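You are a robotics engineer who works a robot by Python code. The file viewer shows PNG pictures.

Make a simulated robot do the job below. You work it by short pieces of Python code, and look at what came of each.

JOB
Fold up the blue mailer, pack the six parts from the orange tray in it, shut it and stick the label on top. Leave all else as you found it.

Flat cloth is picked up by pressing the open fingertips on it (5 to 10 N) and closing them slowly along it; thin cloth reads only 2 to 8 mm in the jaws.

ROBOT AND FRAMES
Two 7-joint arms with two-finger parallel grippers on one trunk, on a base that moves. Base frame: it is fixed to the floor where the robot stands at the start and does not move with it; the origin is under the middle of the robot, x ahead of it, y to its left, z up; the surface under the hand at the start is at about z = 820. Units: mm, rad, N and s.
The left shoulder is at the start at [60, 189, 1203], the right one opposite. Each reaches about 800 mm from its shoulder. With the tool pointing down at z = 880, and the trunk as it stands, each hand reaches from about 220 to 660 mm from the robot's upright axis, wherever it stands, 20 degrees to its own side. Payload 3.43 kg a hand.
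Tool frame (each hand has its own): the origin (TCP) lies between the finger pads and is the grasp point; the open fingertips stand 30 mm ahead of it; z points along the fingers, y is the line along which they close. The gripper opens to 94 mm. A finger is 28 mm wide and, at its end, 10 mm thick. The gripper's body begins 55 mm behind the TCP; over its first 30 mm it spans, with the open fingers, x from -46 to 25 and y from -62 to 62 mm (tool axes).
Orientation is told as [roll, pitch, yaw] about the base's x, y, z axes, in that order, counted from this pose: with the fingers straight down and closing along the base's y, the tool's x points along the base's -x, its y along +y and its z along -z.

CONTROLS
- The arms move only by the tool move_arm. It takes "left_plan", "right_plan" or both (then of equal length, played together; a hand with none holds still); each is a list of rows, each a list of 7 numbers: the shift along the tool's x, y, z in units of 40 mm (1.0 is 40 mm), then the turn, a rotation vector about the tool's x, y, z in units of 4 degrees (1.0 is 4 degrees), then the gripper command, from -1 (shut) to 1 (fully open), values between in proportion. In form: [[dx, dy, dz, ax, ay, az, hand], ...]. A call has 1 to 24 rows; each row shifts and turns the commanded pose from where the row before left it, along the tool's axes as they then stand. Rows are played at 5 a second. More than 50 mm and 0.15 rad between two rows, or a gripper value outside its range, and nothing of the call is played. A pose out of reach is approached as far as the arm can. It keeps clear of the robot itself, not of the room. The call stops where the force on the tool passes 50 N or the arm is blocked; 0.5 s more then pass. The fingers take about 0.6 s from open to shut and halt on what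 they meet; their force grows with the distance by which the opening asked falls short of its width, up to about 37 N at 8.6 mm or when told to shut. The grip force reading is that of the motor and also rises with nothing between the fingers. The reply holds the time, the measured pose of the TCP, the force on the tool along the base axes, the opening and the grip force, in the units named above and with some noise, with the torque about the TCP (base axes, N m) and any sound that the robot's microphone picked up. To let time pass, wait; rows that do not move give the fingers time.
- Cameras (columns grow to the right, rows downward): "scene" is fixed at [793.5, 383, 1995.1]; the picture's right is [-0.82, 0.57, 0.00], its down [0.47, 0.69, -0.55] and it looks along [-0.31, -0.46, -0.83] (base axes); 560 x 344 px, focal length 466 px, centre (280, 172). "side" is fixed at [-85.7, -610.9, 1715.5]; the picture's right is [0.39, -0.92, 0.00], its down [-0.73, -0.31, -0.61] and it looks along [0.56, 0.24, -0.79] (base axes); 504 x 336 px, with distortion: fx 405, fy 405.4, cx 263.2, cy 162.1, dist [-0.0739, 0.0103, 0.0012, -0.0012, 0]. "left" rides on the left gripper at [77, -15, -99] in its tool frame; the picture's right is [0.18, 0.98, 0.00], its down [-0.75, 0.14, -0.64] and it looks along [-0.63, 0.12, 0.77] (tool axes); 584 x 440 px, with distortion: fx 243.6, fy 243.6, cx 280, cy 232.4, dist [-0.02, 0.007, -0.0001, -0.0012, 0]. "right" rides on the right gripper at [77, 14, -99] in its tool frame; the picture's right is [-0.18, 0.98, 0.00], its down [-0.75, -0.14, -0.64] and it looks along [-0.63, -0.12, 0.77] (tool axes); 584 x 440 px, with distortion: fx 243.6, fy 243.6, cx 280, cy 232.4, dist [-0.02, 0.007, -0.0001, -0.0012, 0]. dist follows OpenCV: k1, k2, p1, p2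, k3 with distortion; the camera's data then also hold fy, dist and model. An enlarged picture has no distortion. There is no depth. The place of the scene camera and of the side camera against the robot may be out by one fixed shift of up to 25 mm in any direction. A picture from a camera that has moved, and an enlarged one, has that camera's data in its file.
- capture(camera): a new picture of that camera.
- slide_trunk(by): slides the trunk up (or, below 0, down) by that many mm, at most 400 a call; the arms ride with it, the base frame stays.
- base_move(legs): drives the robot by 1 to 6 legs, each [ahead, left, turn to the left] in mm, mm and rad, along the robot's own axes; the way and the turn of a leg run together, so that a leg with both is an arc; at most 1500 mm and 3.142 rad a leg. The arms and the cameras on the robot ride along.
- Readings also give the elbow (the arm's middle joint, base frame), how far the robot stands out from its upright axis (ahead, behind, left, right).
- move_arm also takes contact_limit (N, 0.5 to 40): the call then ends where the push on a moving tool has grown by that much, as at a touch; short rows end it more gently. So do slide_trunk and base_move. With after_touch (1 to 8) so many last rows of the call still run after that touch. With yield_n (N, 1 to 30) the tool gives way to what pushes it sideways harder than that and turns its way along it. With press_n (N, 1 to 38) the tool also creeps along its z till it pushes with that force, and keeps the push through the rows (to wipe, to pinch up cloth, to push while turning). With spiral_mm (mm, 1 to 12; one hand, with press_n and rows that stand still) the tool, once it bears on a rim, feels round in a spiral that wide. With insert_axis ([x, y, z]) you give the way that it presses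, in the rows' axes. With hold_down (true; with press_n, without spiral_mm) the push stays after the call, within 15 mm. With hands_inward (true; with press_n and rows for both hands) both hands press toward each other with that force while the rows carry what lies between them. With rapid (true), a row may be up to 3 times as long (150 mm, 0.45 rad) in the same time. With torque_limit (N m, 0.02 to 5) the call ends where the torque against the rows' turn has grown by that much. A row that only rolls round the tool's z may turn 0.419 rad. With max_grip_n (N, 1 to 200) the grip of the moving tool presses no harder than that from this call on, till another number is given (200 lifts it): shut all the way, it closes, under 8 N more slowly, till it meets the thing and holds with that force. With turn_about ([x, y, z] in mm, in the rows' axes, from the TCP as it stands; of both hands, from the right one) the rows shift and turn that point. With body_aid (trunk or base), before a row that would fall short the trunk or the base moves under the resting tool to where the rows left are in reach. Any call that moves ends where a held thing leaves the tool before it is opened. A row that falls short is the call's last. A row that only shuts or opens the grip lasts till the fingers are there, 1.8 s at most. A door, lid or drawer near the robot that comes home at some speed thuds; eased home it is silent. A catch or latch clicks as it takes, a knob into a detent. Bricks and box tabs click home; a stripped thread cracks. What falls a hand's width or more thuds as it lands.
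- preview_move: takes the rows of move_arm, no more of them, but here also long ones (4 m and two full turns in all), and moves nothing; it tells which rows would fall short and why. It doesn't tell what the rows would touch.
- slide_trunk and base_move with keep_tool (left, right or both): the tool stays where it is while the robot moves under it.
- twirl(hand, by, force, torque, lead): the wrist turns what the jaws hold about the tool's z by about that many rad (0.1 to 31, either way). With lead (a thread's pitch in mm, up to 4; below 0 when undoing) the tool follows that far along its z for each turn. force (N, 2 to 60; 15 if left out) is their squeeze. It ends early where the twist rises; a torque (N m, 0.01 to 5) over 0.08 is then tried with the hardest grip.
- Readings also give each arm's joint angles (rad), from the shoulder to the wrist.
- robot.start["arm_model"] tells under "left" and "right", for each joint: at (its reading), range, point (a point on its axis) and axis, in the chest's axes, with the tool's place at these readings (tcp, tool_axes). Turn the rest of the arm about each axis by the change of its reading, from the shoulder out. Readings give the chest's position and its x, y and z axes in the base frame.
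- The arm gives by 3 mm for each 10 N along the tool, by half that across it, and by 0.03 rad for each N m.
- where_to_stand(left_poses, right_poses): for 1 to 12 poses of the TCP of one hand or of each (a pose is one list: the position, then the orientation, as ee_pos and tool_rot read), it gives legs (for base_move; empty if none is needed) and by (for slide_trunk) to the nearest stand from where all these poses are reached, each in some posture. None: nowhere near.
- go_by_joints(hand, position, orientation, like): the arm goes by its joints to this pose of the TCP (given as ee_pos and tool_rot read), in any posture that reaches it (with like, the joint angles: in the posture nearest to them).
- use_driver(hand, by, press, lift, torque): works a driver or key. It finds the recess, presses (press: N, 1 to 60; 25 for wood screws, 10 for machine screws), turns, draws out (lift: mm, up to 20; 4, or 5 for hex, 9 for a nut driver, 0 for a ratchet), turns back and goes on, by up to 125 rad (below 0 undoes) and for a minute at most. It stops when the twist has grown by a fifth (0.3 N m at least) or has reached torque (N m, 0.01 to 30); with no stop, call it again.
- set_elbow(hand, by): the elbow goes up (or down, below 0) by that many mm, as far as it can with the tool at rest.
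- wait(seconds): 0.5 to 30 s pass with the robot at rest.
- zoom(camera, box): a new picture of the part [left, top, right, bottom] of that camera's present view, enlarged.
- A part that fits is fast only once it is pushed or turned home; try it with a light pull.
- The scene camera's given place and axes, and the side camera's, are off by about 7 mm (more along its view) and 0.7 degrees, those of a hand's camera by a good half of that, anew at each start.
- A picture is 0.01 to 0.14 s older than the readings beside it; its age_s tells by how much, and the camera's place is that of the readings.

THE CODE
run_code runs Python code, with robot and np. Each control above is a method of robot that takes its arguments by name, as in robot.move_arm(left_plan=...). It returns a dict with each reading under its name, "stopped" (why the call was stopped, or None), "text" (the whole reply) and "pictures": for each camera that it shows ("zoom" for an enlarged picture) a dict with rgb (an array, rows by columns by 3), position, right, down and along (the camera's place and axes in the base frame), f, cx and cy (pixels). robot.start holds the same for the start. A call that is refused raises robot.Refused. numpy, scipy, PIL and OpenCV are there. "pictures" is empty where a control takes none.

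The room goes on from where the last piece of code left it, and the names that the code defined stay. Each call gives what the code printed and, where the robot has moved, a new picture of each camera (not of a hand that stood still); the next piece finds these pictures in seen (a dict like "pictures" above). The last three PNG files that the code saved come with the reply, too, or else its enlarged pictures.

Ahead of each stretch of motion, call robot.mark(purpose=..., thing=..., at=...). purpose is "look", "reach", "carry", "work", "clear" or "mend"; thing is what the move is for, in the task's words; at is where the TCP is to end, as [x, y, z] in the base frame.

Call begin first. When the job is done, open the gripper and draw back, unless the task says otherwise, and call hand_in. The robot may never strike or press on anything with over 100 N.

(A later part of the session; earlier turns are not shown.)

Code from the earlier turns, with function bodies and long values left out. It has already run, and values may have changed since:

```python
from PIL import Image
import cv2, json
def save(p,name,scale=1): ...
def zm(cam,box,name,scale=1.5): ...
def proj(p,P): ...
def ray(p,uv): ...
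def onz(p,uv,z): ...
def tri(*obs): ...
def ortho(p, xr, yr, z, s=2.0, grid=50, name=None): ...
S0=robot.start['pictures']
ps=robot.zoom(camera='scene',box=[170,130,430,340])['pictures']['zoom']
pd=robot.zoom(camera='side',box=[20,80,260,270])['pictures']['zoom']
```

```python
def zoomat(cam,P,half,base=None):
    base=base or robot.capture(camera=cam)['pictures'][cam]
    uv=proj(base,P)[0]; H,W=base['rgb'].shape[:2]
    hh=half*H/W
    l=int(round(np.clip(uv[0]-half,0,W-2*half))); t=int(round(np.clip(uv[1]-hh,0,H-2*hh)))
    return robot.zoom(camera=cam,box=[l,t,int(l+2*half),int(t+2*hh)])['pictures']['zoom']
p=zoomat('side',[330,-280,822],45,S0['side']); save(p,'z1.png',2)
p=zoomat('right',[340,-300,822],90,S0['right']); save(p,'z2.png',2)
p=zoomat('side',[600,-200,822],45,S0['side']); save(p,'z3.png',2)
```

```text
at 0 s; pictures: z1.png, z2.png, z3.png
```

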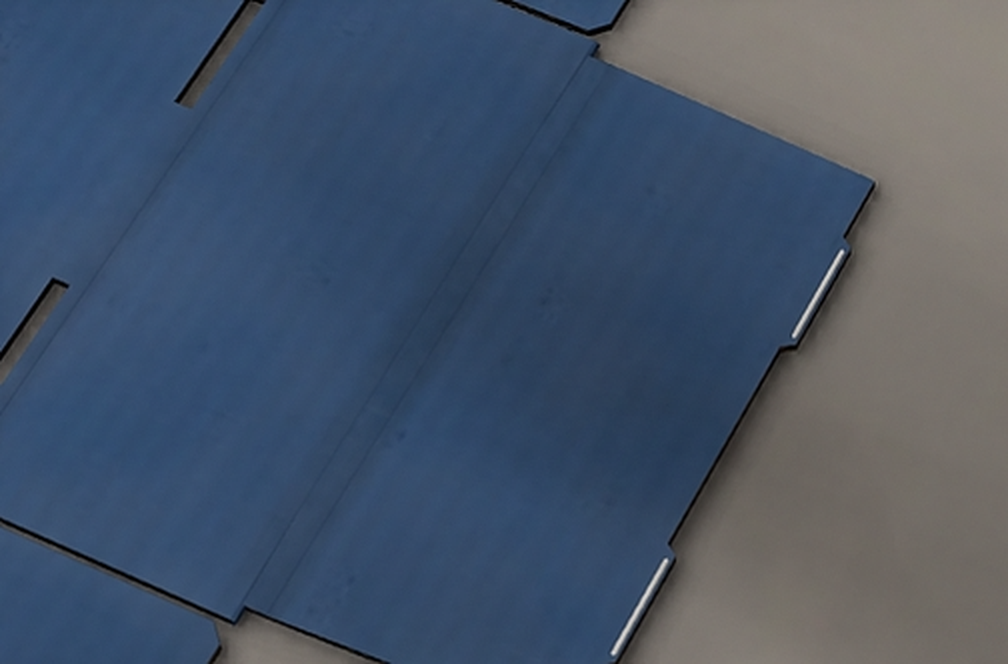

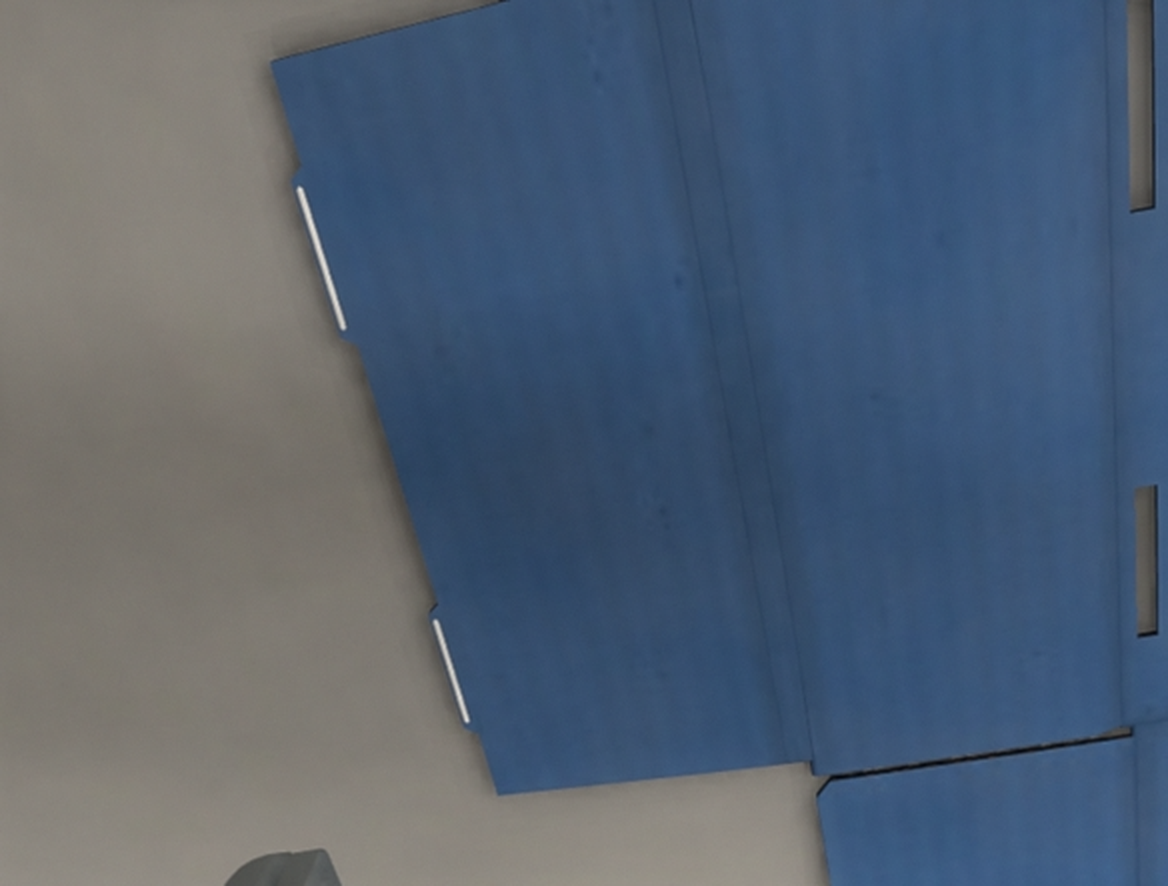

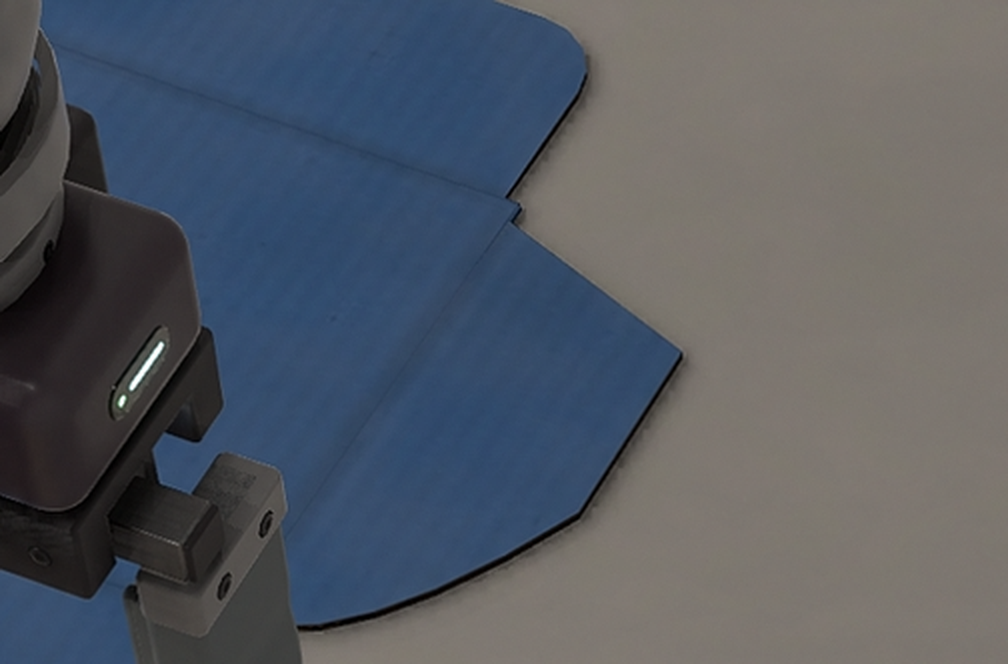

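```python
def tiles(cam,pts,k=5,base=None):
    base=base or robot.capture(camera=cam)['pictures'][cam]
    H,W=base['rgb'].shape[:2]; uv=proj(base,pts)
    l,t=np.maximum(uv.min(0),0); r,b=np.minimum(uv.max(0),[W,H])
    w=int(W/k); h=int(H/k); out=[]
    nx=max(1,int(np.ceil((r-l-w)/(w*0.85)))+1); ny=max(1,int(np.ceil((b-t-h)/(h*0.85)))+1)
    for x in np.linspace(min(l,W-w),max(min(r,W)-w,0),nx):
        for y in np.linspace(min(t,H-h),max(min(b,H)-h,0),ny):
            out.append(robot.zoom(camera=cam,box=[int(x),int(y),int(x)+w,int(y)+h])['pictures']['zoom'])
    return out
def mosaic(ts,xr,yr,z,s=2.0,grid=50,name=None,gain=1.0):
    xs=np.arange(xr[1],xr[0],-1/s); ys=np.arange(yr[1],yr[0],-1/s)
    X,Y=np.meshgrid(xs,ys,indexing='ij'); P=np.stack([X.ravel(),Y.ravel(),np.full(X.size,z)],-1)
    best=np.zeros(X.shape); out=np.zeros(X.shape+(3,),np.uint8)
    for p in ts:
        uv=proj(p,P).astype(np.float32); H,W=p['rgb'].shape[:2]
        u=uv[:,0].reshape(X.shape); v=uv[:,1].reshape(X.shape)
        m=np.minimum(np.minimum(u,W-1-u),np.minimum(v,H-1-v))
        im=cv2.remap(np.array(p['rgb']).astype(np.uint8),u-0.5,v-0.5,cv2.INTER_LINEAR)
        sel=m>best; out[sel]=im[sel]; best=np.maximum(best,m)
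    im=np.clip(out*gain,0,255).astype(np.uint8)
    if grid:
        for x in range(int(np.ceil(xr[0]/grid)*grid),int(xr[1]),grid):
            r=int(round((xr[1]-x)*s)); cv2.putText(im,str(x),(2,r+4),0,0.4,(255,255,0),1)
            for y in range(int(np.ceil(yr[0]/grid)*grid),int(yr[1]),grid):
                c=int(round((yr[1]-y)*s)); cv2.drawMarker(im,(c,r),(255,255,0),cv2.MARKER_CROSS,5,1)
        for y in range(int(np.ceil(yr[0]/grid)*grid),int(yr[1]),grid):
            c=int(round((yr[1]-y)*s)); cv2.putText(im,str(y),(c-12,12),0,0.4,(255,255,0),1)
    if name: Image.fromarray(im).save(name)
    return im
cor=[[170,-350,822],[170,230,822],[430,230,822],[430,-350,822],[730,-250,822],[730,120,822]]
T0={}
for cam in ['scene','side']: T0[cam]=tiles(cam,cor,5,S0[cam]); print(cam,len(T0[cam]))
for cam in ['left','right']: T0[cam]=tiles(cam,cor,3,S0[cam]); print(cam,len(T0[cam]))
mosaic(T0['scene'],(160,740),(-360,240),822,2,name='o1.png',gain=1.4)
mosaic(T0['side'],(160,740),(-360,240),822,2,name='o2.png',gain=1.4)
mosaic(T0['right'],(160,740),(-360,240),822,2,name='o3.png',gain=1.2);
```

```text
scene 12
side 12
left 12
right 9
at 0 s; pictures: o1.png, o2.png, o3.png
```

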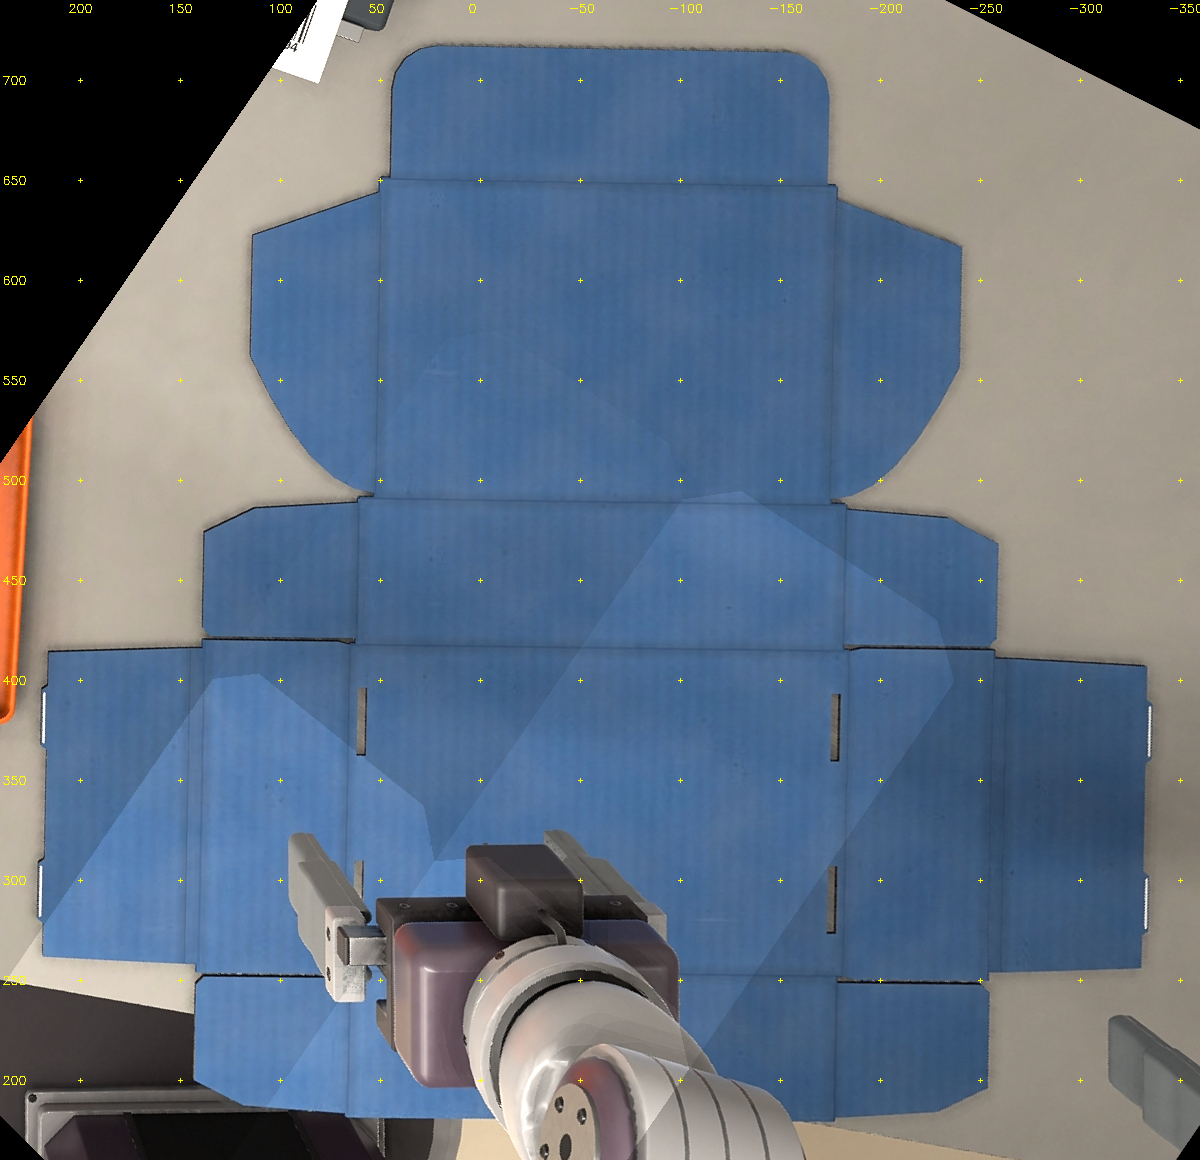

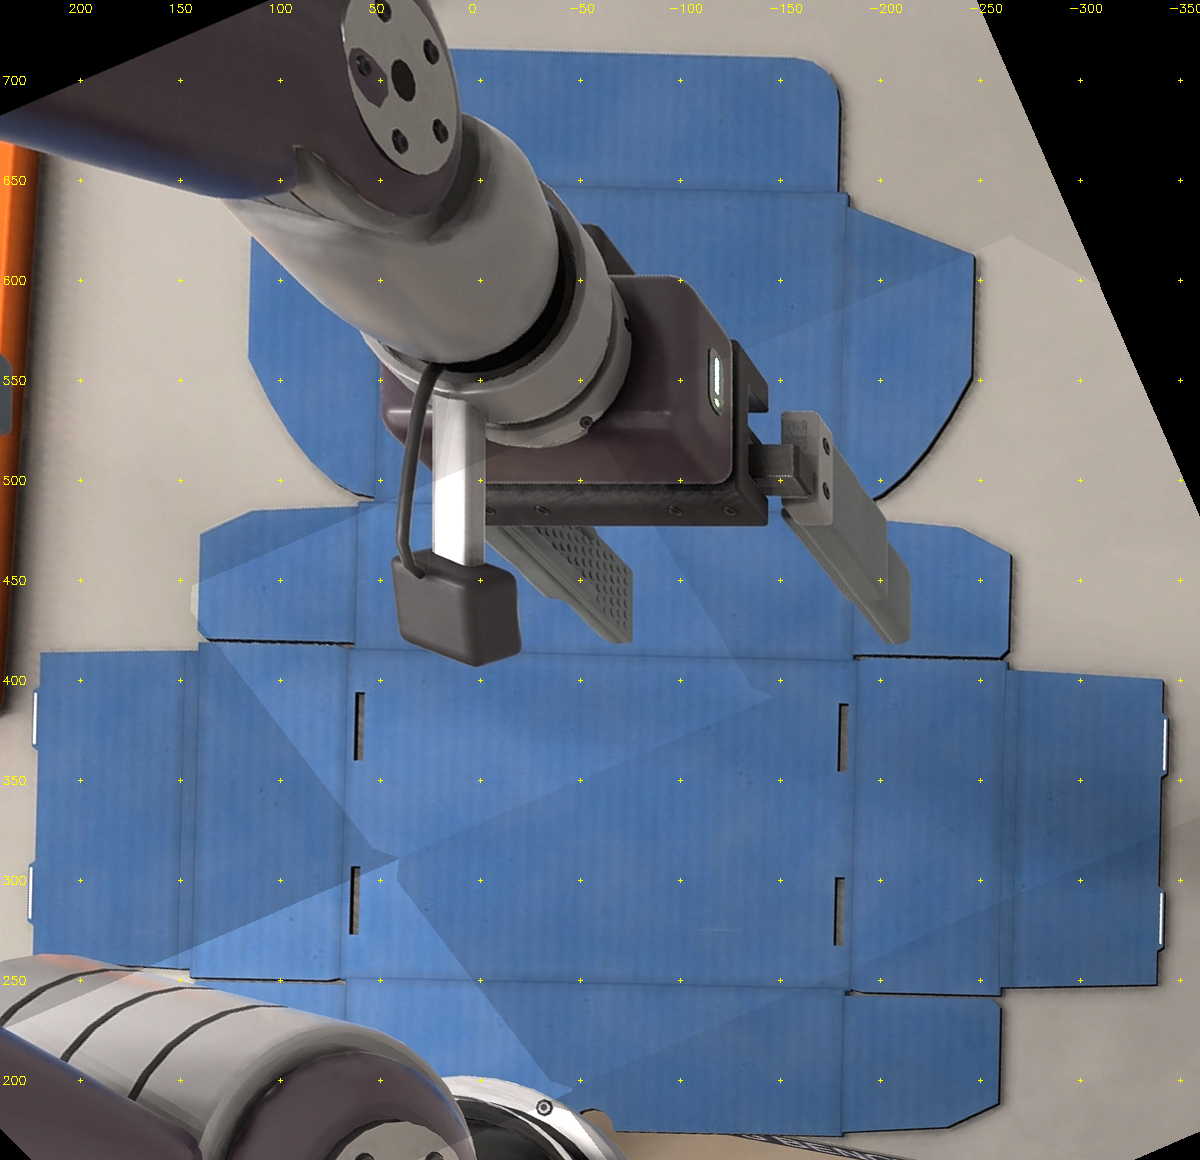

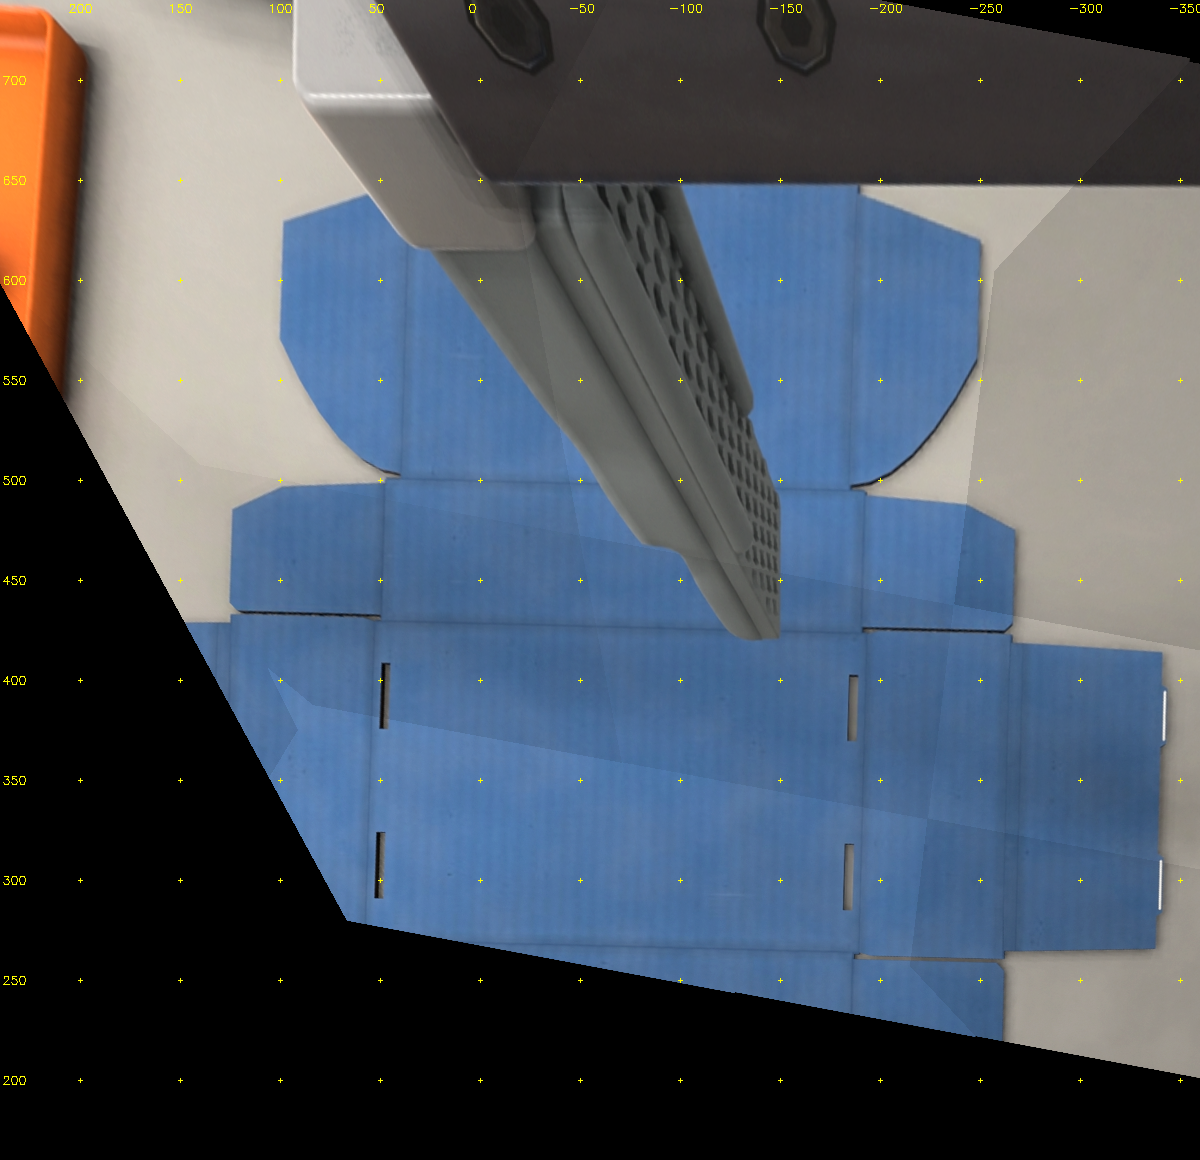

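```python
mosaic(T0['left'],(180,760),(-360,240),822,2,name='o1.png',gain=1.2);
zl=zm('left',[20,140,500,440],'z1.png',2); zr=zm('right',[80,130,520,400],'z2.png',2)
for z in (zl,zr): print({a:b for a,b in z.items() if a!='rgb'})
```

```text
{'position': array([ 327.6,   69.7, 1160.7]), 'right': array([-1.821e-01,  9.833e-01,  3.000e-04]), 'down': array([0.754 , 0.1394, 0.6419]), 'along': array([ 0.6311,  0.1172, -0.7668]), 'f': 292.2, 'cx': 315.0, 'cy': 157.5, 'age_s': 0.066}
{'position': array([ 248.8, -240.4, 1159. ]), 'right': array([0.1837, 0.983 , 0.    ]), 'down': array([ 0.7552, -0.1411,  0.6401]), 'along': array([ 0.6293, -0.1176, -0.7682]), 'f': 318.6, 'cx': 264.1, 'cy': 177.9, 'age_s': 0.095}
at 0 s; pictures: o1.png, z1.png, z2.png
```

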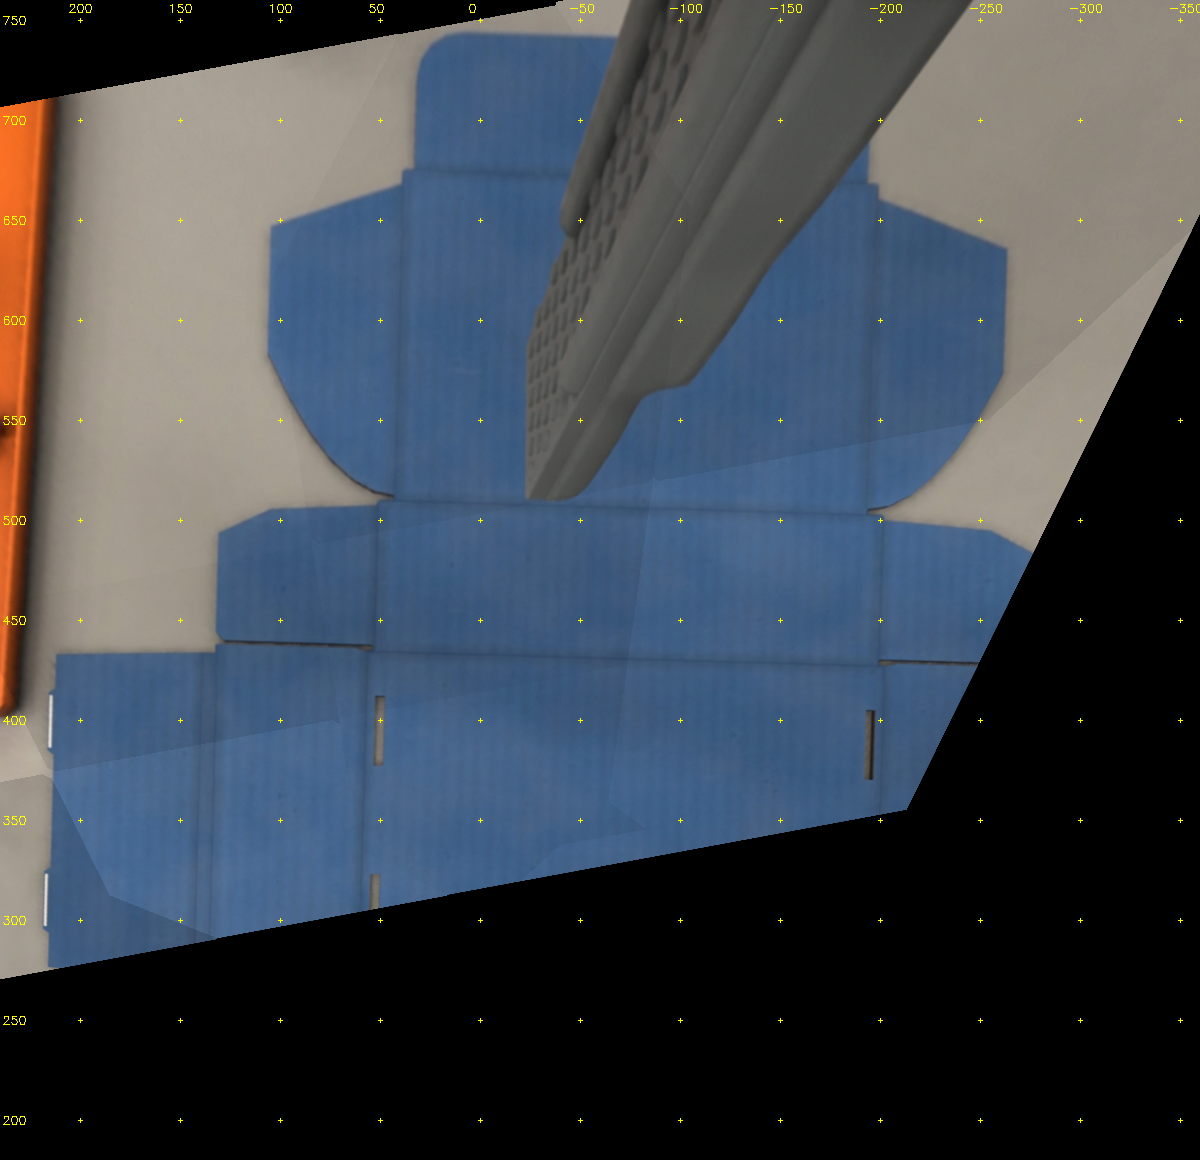

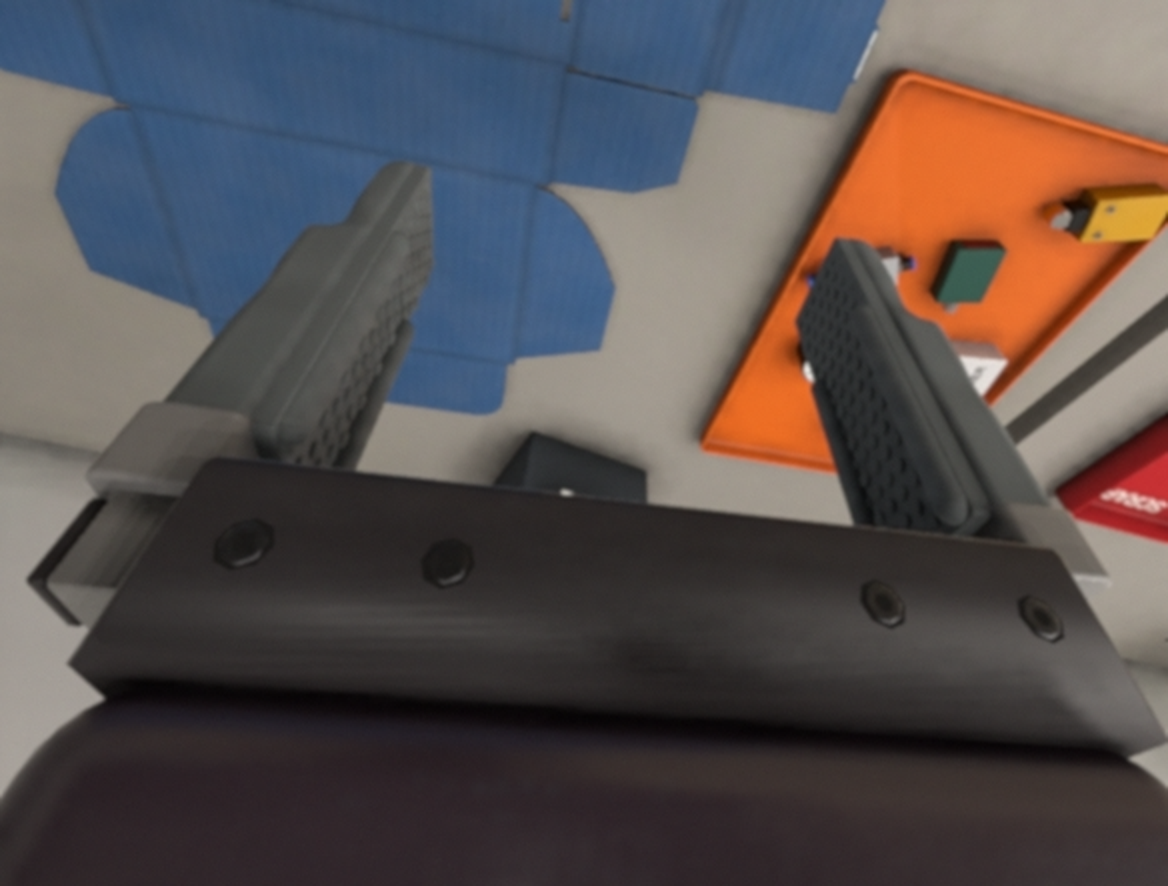

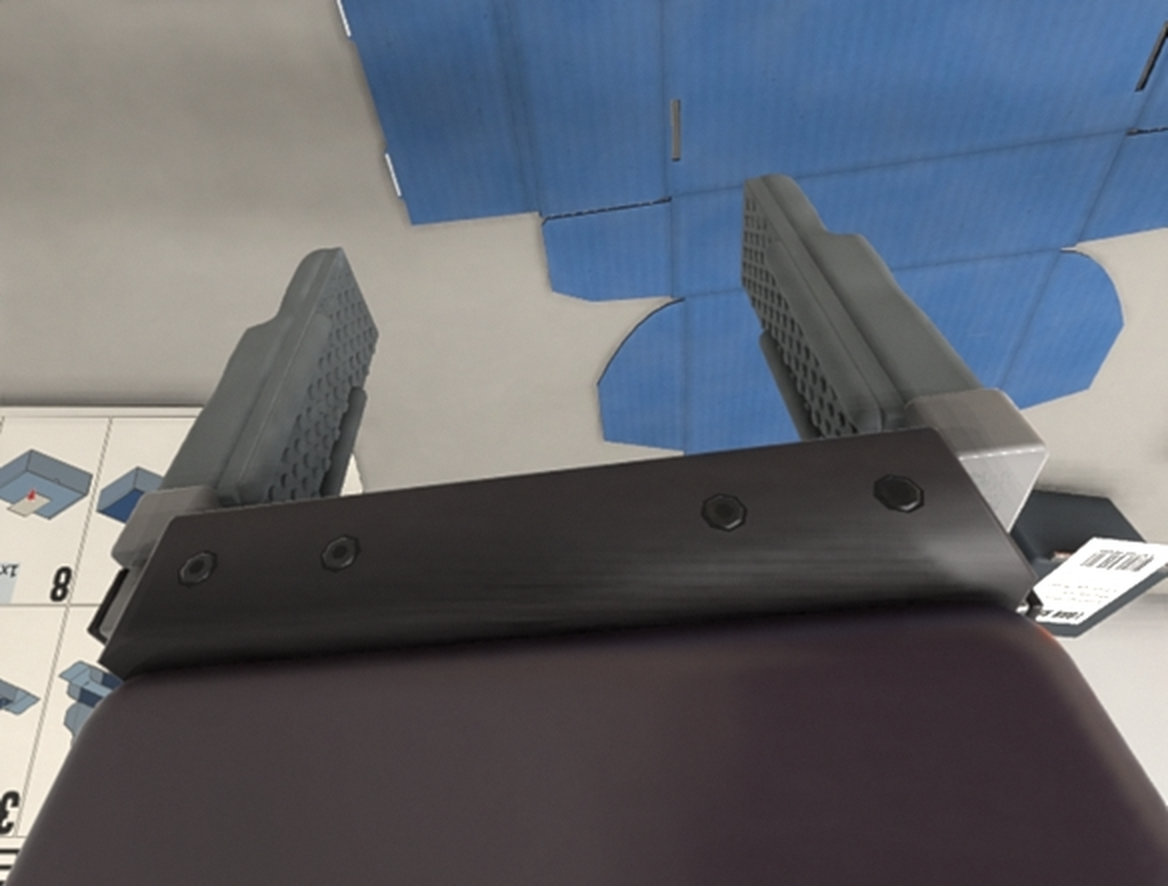

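```python
from scipy.spatial.transform import Rotation as Rot
from scipy.optimize import least_squares
R0=np.array([[-1,0,0],[0,1,0],[0,0,-1.]])
def rpy2R(rpy): return Rot.from_euler('xyz',rpy).as_matrix()@R0
def R2rpy(R): return Rot.from_matrix(R@R0.T).as_euler('xyz')
st=robot.start
def camR(p): 
    M=np.stack([p['right'],p['down'],p['along']],1); U,_,V=np.linalg.svd(M); return U@V
for h in ['left','right']:
    R=rpy2R(st[h+'_tool_rot']); p=S0[h]
    print(h,R.T@(p['position']-np.array(st[h+'_ee_pos'])),(R.T@camR(p)).T.round(4))
F={'slotLB':dict(scene=(362,721),side=(359,726),right=(385,696),left=(379,731)),
'slotLF':dict(side=(355,901),right=(380,865)),
'slotRB':dict(scene=(835.5,727.5),side=(843.5,737.5),right=(853,708),left=(869.5,745)),
'slotRF':dict(scene=(831.5,900),side=(839.5,911),right=(848.5,877)),
'innerRB':dict(scene=(1147,666),side=(1163,680),right=(1162,652)),
'innerRF':dict(scene=(1141,967.5),side=(1157,984),right=(1155,948)),
'innerLB':dict(scene=(49,652),side=(41,653),left=(57,655)),
'innerLF':dict(scene=(42,956),left=(49,966)),
'earRB':dict(scene=(998,544),side=(1010,555),right=(1015,529)),
'earLB':dict(scene=(204,532),side=(200,535),right=(233,509),left=(219,533)),
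'dustRt':dict(scene=(962,246),side=(973,255),right=(981,240),left=(1007,249)),
'dustRh':dict(scene=(959,368),side=(971,378),right=(978,358),left=(1003,374)),
'dustLt':dict(scene=(253,235),right=(284,221),left=(272,227)),
'dustLh':dict(scene=(251,355),side=(248,358),right=(280,339),left=(268,354)),
'lidR':dict(scene=(837,185),side=(848,194),left=(878,184)),
'lidL':dict(scene=(380,177),left=(403,170)),
'earRF':dict(scene=(988,1089),side=(999,1104)),
'backR':dict(scene=(846,504),right=(866,491),left=(883,515)),
'backL':dict(scene=(358,497),side=(358,502),right=(385,478),left=(378,501)),
'outRF':dict(scene=(989,981),side=(1000,995),right=(1004,959)),
'outRB':dict(scene=(995,649),side=(1008,661),right=(1012,635)),
'outLB':dict(scene=(203,640),side=(199,643),right=(231,615),left=(216,645)),
}
OBS=[] # (name, cam, campos, camR, dir in cam)
for n,d in F.items():
    for c,(cc,rr) in d.items():
        P=np.array([(760 if c=='left' else 740)-rr/2,240-cc/2,822.]); Rc=camR(S0[c]); v=Rc.T@(P-S0[c]['position'])
        OBS.append((n,c,S0[c]['position'],Rc,v/np.linalg.norm(v)))
G={'left':dict(s=[(244,544),(447,563),(883,604),(1041,618)],b=[(211,459),(1052,549)],f=[(430,168),(433,268),(836,239),(797,322)]),
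   'right':dict(s=[(197,568),(340,553),(724,512),(899,493)],b=[(175,517),(933,427)],f=[(340,248),(379,333),(745,181),(742,283)])}
CT={}
for h,z in (('left',zl),('right',zr)):
    R=rpy2R(st[h+'_tool_rot']); CT[h]=(np.array([77,-15 if h=='left' else 14,-99.]),R.T@camR(S0[h]))
    for k in G[h]:
        for uv in G[h][k]:
            v=np.array([(uv[0]/2-z['cx'])/z['f'],(uv[1]/2-z['cy'])/z['f'],1]); d=CT[h][1]@v; o=CT[h][0]
            print(h,k,(o+d*(30-o[2])/d[2]).round(1) if k=='f' else (o+d*(25-o[0])/d[0]).round(1))
```

```text
left [  77.97228874  -14.0555721  -100.04425561] [[ 0.1841  0.9829  0.    ]
 [-0.7524  0.1409 -0.6434]
 [-0.6324  0.1184  0.7655]]
right [ 77.31161449  14.62299266 -98.86851041] [[-1.827e-01  9.832e-01 -5.000e-04]
 [-7.534e-01 -1.404e-01 -6.424e-01]
 [-6.317e-01 -1.170e-01  7.664e-01]]
left s [ 25.  -38.6 -73.5]
left s [ 25.  -21.7 -73.6]
left s [ 25.   19.5 -73.8]
left s [ 25.   36.4 -73.8]
left b [ 25.  -45.2 -65.8]
left b [ 25.   42.4 -66. ]
left f [  6.6 -50.3  30. ]
left f [-23.1 -50.4  30. ]
left f [ 5.7 52.8 30. ]
left f [-23.2  53.3  30. ]
right s [ 25.  -30.5 -62.5]
right s [ 25.  -14.9 -62.6]
right s [ 25.   23.  -62.7]
right s [ 25.   38.5 -62.7]
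right b [ 25.  -36.3 -55.4]
right b [ 25.   44.7 -55.6]
right f [ 10.6 -42.5  30. ]
right f [-14.8 -41.9  30. ]
right f [10.3 49.  30. ]
right f [-16.3  49.2  30. ]
at 0 s; pictures: none, as the robot has not moved
```

```python
names=list(F); cams=['scene','side','left','right']
def gpts(g):
    sa,sb,sz,sx,by,bz,fw=g
    return dict(s=[(sx,-sb,sz),(sx,-sa,sz),(sx,sa,sz),(sx,sb,sz)],b=[(sx-0.5,-by,bz),(sx-0.5,by,bz)],f=[(fw,-47,30),(-fw,-47,30),(fw,47,30),(-fw,47,30)])
ZH={'left':zl,'right':zr}
def res(x,verbose=False):
    C={c:x[6*i:6*i+6] for i,c in enumerate(cams)}; sh=x[24:27]; g=x[27:34]; z0=x[34]; P=x[35:].reshape(-1,3); r=[]
    for n,c,o,Rc,v in OBS:
        d=C[c]; o2=o+Rc@d[:3]+(sh if c in('scene','side') else 0); R2=Rc@Rot.from_rotvec(d[3:]).as_matrix()
        w=R2.T@(P[names.index(n)]-o2); e=(w-v*(w@v))
        r+=list(e/0.4)
        if verbose and np.linalg.norm(e)>0.6: print(n,c,e.round(1))
    gp=gpts(g)
    for h in G:
        d=C[h]; o2=CT[h][0]+CT[h][1]@d[:3]; R2=CT[h][1]@Rot.from_rotvec(d[3:]).as_matrix(); z=ZH[h]
        for k in G[h]:
            for uv,Q in zip(G[h][k],gp[k]):
                v=np.array([(uv[0]/2-z['cx'])/z['f'],(uv[1]/2-z['cy'])/z['f'],1]); v/=np.linalg.norm(v)
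                w=R2.T@(np.array(Q)-o2); e=w-v*(w@v); r+=list(e/(0.5 if k=='f' else 0.15))
                if verbose: print(h,k,e.round(2))
    for c in cams:
        s=1 if c in('scene','side') else 0.6
        r+=list(C[c][:3]/(np.array([5,5,10])*s))+list(C[c][3:]/(0.01*s))
    r+=list(sh/12); r+=[(g[3]-25)/2,(z0-822)/8]
    r+=[(P[i,2]-z0)/(0.2 if n.startswith('slot') else 4) for i,n in enumerate(names)]
    return np.array(r)
x0=np.concatenate([np.zeros(27),[19,35,-65,25,41,-58,13],[822]]+[[740-F[n].get('scene',F[n].get('side'))[1]/2,240-F[n].get('scene',F[n].get('side'))[0]/2,822] for n in names])
sol=least_squares(res,x0,x_scale='jac'); x=sol.x; res(x,True)
print('cost',sol.cost)
cov=np.linalg.inv(sol.jac.T@sol.jac); sd=np.sqrt(np.diag(cov))
for i,c in enumerate(cams): print(c,x[6*i:6*i+3].round(1),np.degrees(x[6*i+3:6*i+6]).round(2))
print('shift',x[24:27].round(1),'g',x[27:34].round(1),'z0',x[34].round(1),sd[34].round(1))
for i,n in enumerate(names): print(n,x[35+3*i:38+3*i].round(1),sd[35+3*i:38+3*i].round(1))
```

```text
left s [-0.05  0.05 -0.05]
left s [ 0.05  0.04 -0.  ]
left s [ 0.04 -0.07  0.02]
left s [-0.03 -0.03  0.04]
left b [-0.   -0.01 -0.  ]
left b [ 0.08  0.01 -0.07]
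left f [-0.1   0.18  0.01]
left f [-0.13 -0.01 -0.04]
left f [-0.02 -0.14 -0.01]
left f [-0.58  0.18  0.16]
right s [0.07 0.05 0.02]
right s [0.06 0.   0.02]
right s [ 0.08 -0.03 -0.02]
right s [ 0.04 -0.01 -0.02]
right b [-0.04 -0.05 -0.01]
right b [-0.1   0.03  0.06]
right f [-0.06 -0.01 -0.02]
right f [-0.53  0.39 -0.11]
right f [-0.34 -0.04  0.1 ]
right f [-0.56 -0.6   0.12]
cost 23.952377476431383
scene [-0.7  2.4 -2.4] [ 0.66 -0.33  0.49]
side [ 0.3  0.4 -0.3] [ 0.1   0.64 -0.2 ]
left [-0.1 -7.3  8.3] [ 0.3   0.24 -0.19]
right [-3.7 -1.7 -5.8] [-0.36  0.09 -0.1 ]
shift [ 9.7  6.2 -6.1] g [ 21.8  39.7 -60.9  22.5  47.  -52.3  13.4] z0 818.5 1.1
slotLB [391.1  51.2 818.5] [0.8 0.5 1.1]
slotLF [304.3  53.3 818.4] [0.8 0.7 1.1]
slotRB [ 385.5 -188.1  818.5] [0.8 0.4 1.1]
slotRF [ 299.  -185.8  818.4] [0.7 0.4 1.1]
innerRB [ 415.  -346.5  817.8] [0.9 0.6 1.3]
innerRF [ 263.1 -343.   817.4] [0.8 0.6 1.3]
innerLB [427.2 208.1 818.8] [1.  0.8 1.3]
innerLF [275.2 212.1 818.4] [0.9 0.9 1.7]
earRB [ 477.3 -270.7  818.6] [1.  0.5 1.2]
earLB [486.6 129.9 818.5] [1.  0.7 1.2]
dustRt [ 627.  -253.   818.5] [1.3 0.6 1.3]
dustRh [ 565.9 -251.5  818.4] [1.2 0.6 1.3]
dustLt [635.1 104.7 818.8] [1.4 0.7 1.4]
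dustLh [574.5 106.3 818.4] [1.2 0.7 1.3]
lidR [ 658.2 -190.3  817.9] [1.3 0.6 1.4]
lidL [663.6  40.9 818.5] [1.4 0.7 1.4]
earRF [ 203.  -264.7  818. ] [0.8 0.6 1.3]
backR [ 497.7 -194.2  817.8] [1.  0.5 1.2]
backL [503.2  52.4 818.1] [1.  0.5 1.2]
outRF [ 257.3 -265.4  818.1] [0.7 0.5 1.3]
outRB [ 424.1 -269.4  817.6] [0.9 0.5 1.2]
outLB [432.5 130.7 818.2] [0.9 0.6 1.2]
at 0 s; pictures: none, as the robot has not moved
```

```python
CAL={c:x[6*i:6*i+6].copy() for i,c in enumerate(cams)}; SH=x[24:27].copy()
def fix(p,cam):
    q=dict(p); Rc=camR(p); d=CAL[cam]
    q['position']=np.array(p['position'])+Rc@d[:3]+(SH if cam in('scene','side') else 0)
    R2=Rc@Rot.from_rotvec(d[3:]).as_matrix(); q['right'],q['down'],q['along']=R2.T; q['cam']=cam; return q
def cap(cam): return fix(robot.capture(camera=cam)['pictures'][cam],cam)
def zc(cam,box,name=None,scale=2):
    p=fix(robot.zoom(camera=cam,box=[int(b) for b in box])['pictures']['zoom'],cam)
    if name: save(p,name,scale)
    return p
def zat(cam,P,half,name=None,scale=2):
    base=cap(cam); uv=proj(base,P)[0]; H,W=base['rgb'].shape[:2]; hh=half*H/W
    l=int(round(np.clip(uv[0]-half,0,W-2*half))); t=int(round(np.clip(uv[1]-hh,0,H-2*hh)))
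    return zc(cam,[l,t,int(l+2*half),int(t+2*hh)],name,scale)
BO=np.array([345.0,-67.35,818.4]); BY=-0.0235
def Rz(a): return Rot.from_rotvec([0,0,a]).as_matrix()
def B(u,v=None,w=None):
    P=np.array(u,float) if v is None else np.array([u,v,w],float)
    return BO+P@Rz(BY).T
def Binv(P): return (np.array(P,float)-BO)@Rz(BY)
def tob(p):
    q=dict(p); q['position']=Binv(p['position'])
    for k in('right','down','along'): q[k]=np.array(p[k])@Rz(BY)
    return q
mosaic([tob(fix(p,'scene')) for p in T0['scene']],(-180,400),(-300,320),0,2,name='o1.png',gain=1.4)
mosaic([tob(fix(p,'side')) for p in T0['side']],(-180,110),(-300,20),0,4,grid=20,name='o2.png',gain=1.5);
for i,n in enumerate(names): print(n,Binv(x[35+3*i:38+3*i]).round(1))
```

```text
slotLB [4.330e+01 1.196e+02 1.000e-01]
slotLF [-43.5 119.7   0. ]
slotRB [ 4.340e+01 -1.198e+02  1.000e-01]
slotRF [ -43.2 -119.5    0. ]
innerRB [  76.5 -277.4   -0.6]
innerRF [ -75.4 -277.5   -1. ]
innerLB [ 75.7 277.4   0.4]
innerLF [-76.4 277.8  -0. ]
earRB [ 1.370e+02 -2.002e+02  2.000e-01]
earLB [1.369e+02 2.005e+02 1.000e-01]
dustRt [ 2.863e+02 -1.790e+02  1.000e-01]
dustRh [ 225.1 -178.9    0. ]
dustLt [285.9 178.8   0.4]
dustLh [225.4 179.   -0. ]
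lidR [ 316.  -115.5   -0.5]
lidL [3.159e+02 1.157e+02 1.000e-01]
earRF [-137.4 -200.6   -0.4]
backR [ 155.6 -123.3   -0.6]
backL [155.3 123.4  -0.3]
outRF [ -83.  -200.1   -0.3]
outRB [  83.8 -200.2   -0.8]
outLB [ 8.280e+01  2.001e+02 -2.000e-01]
at 0 s; pictures: o1.png, o2.png
```

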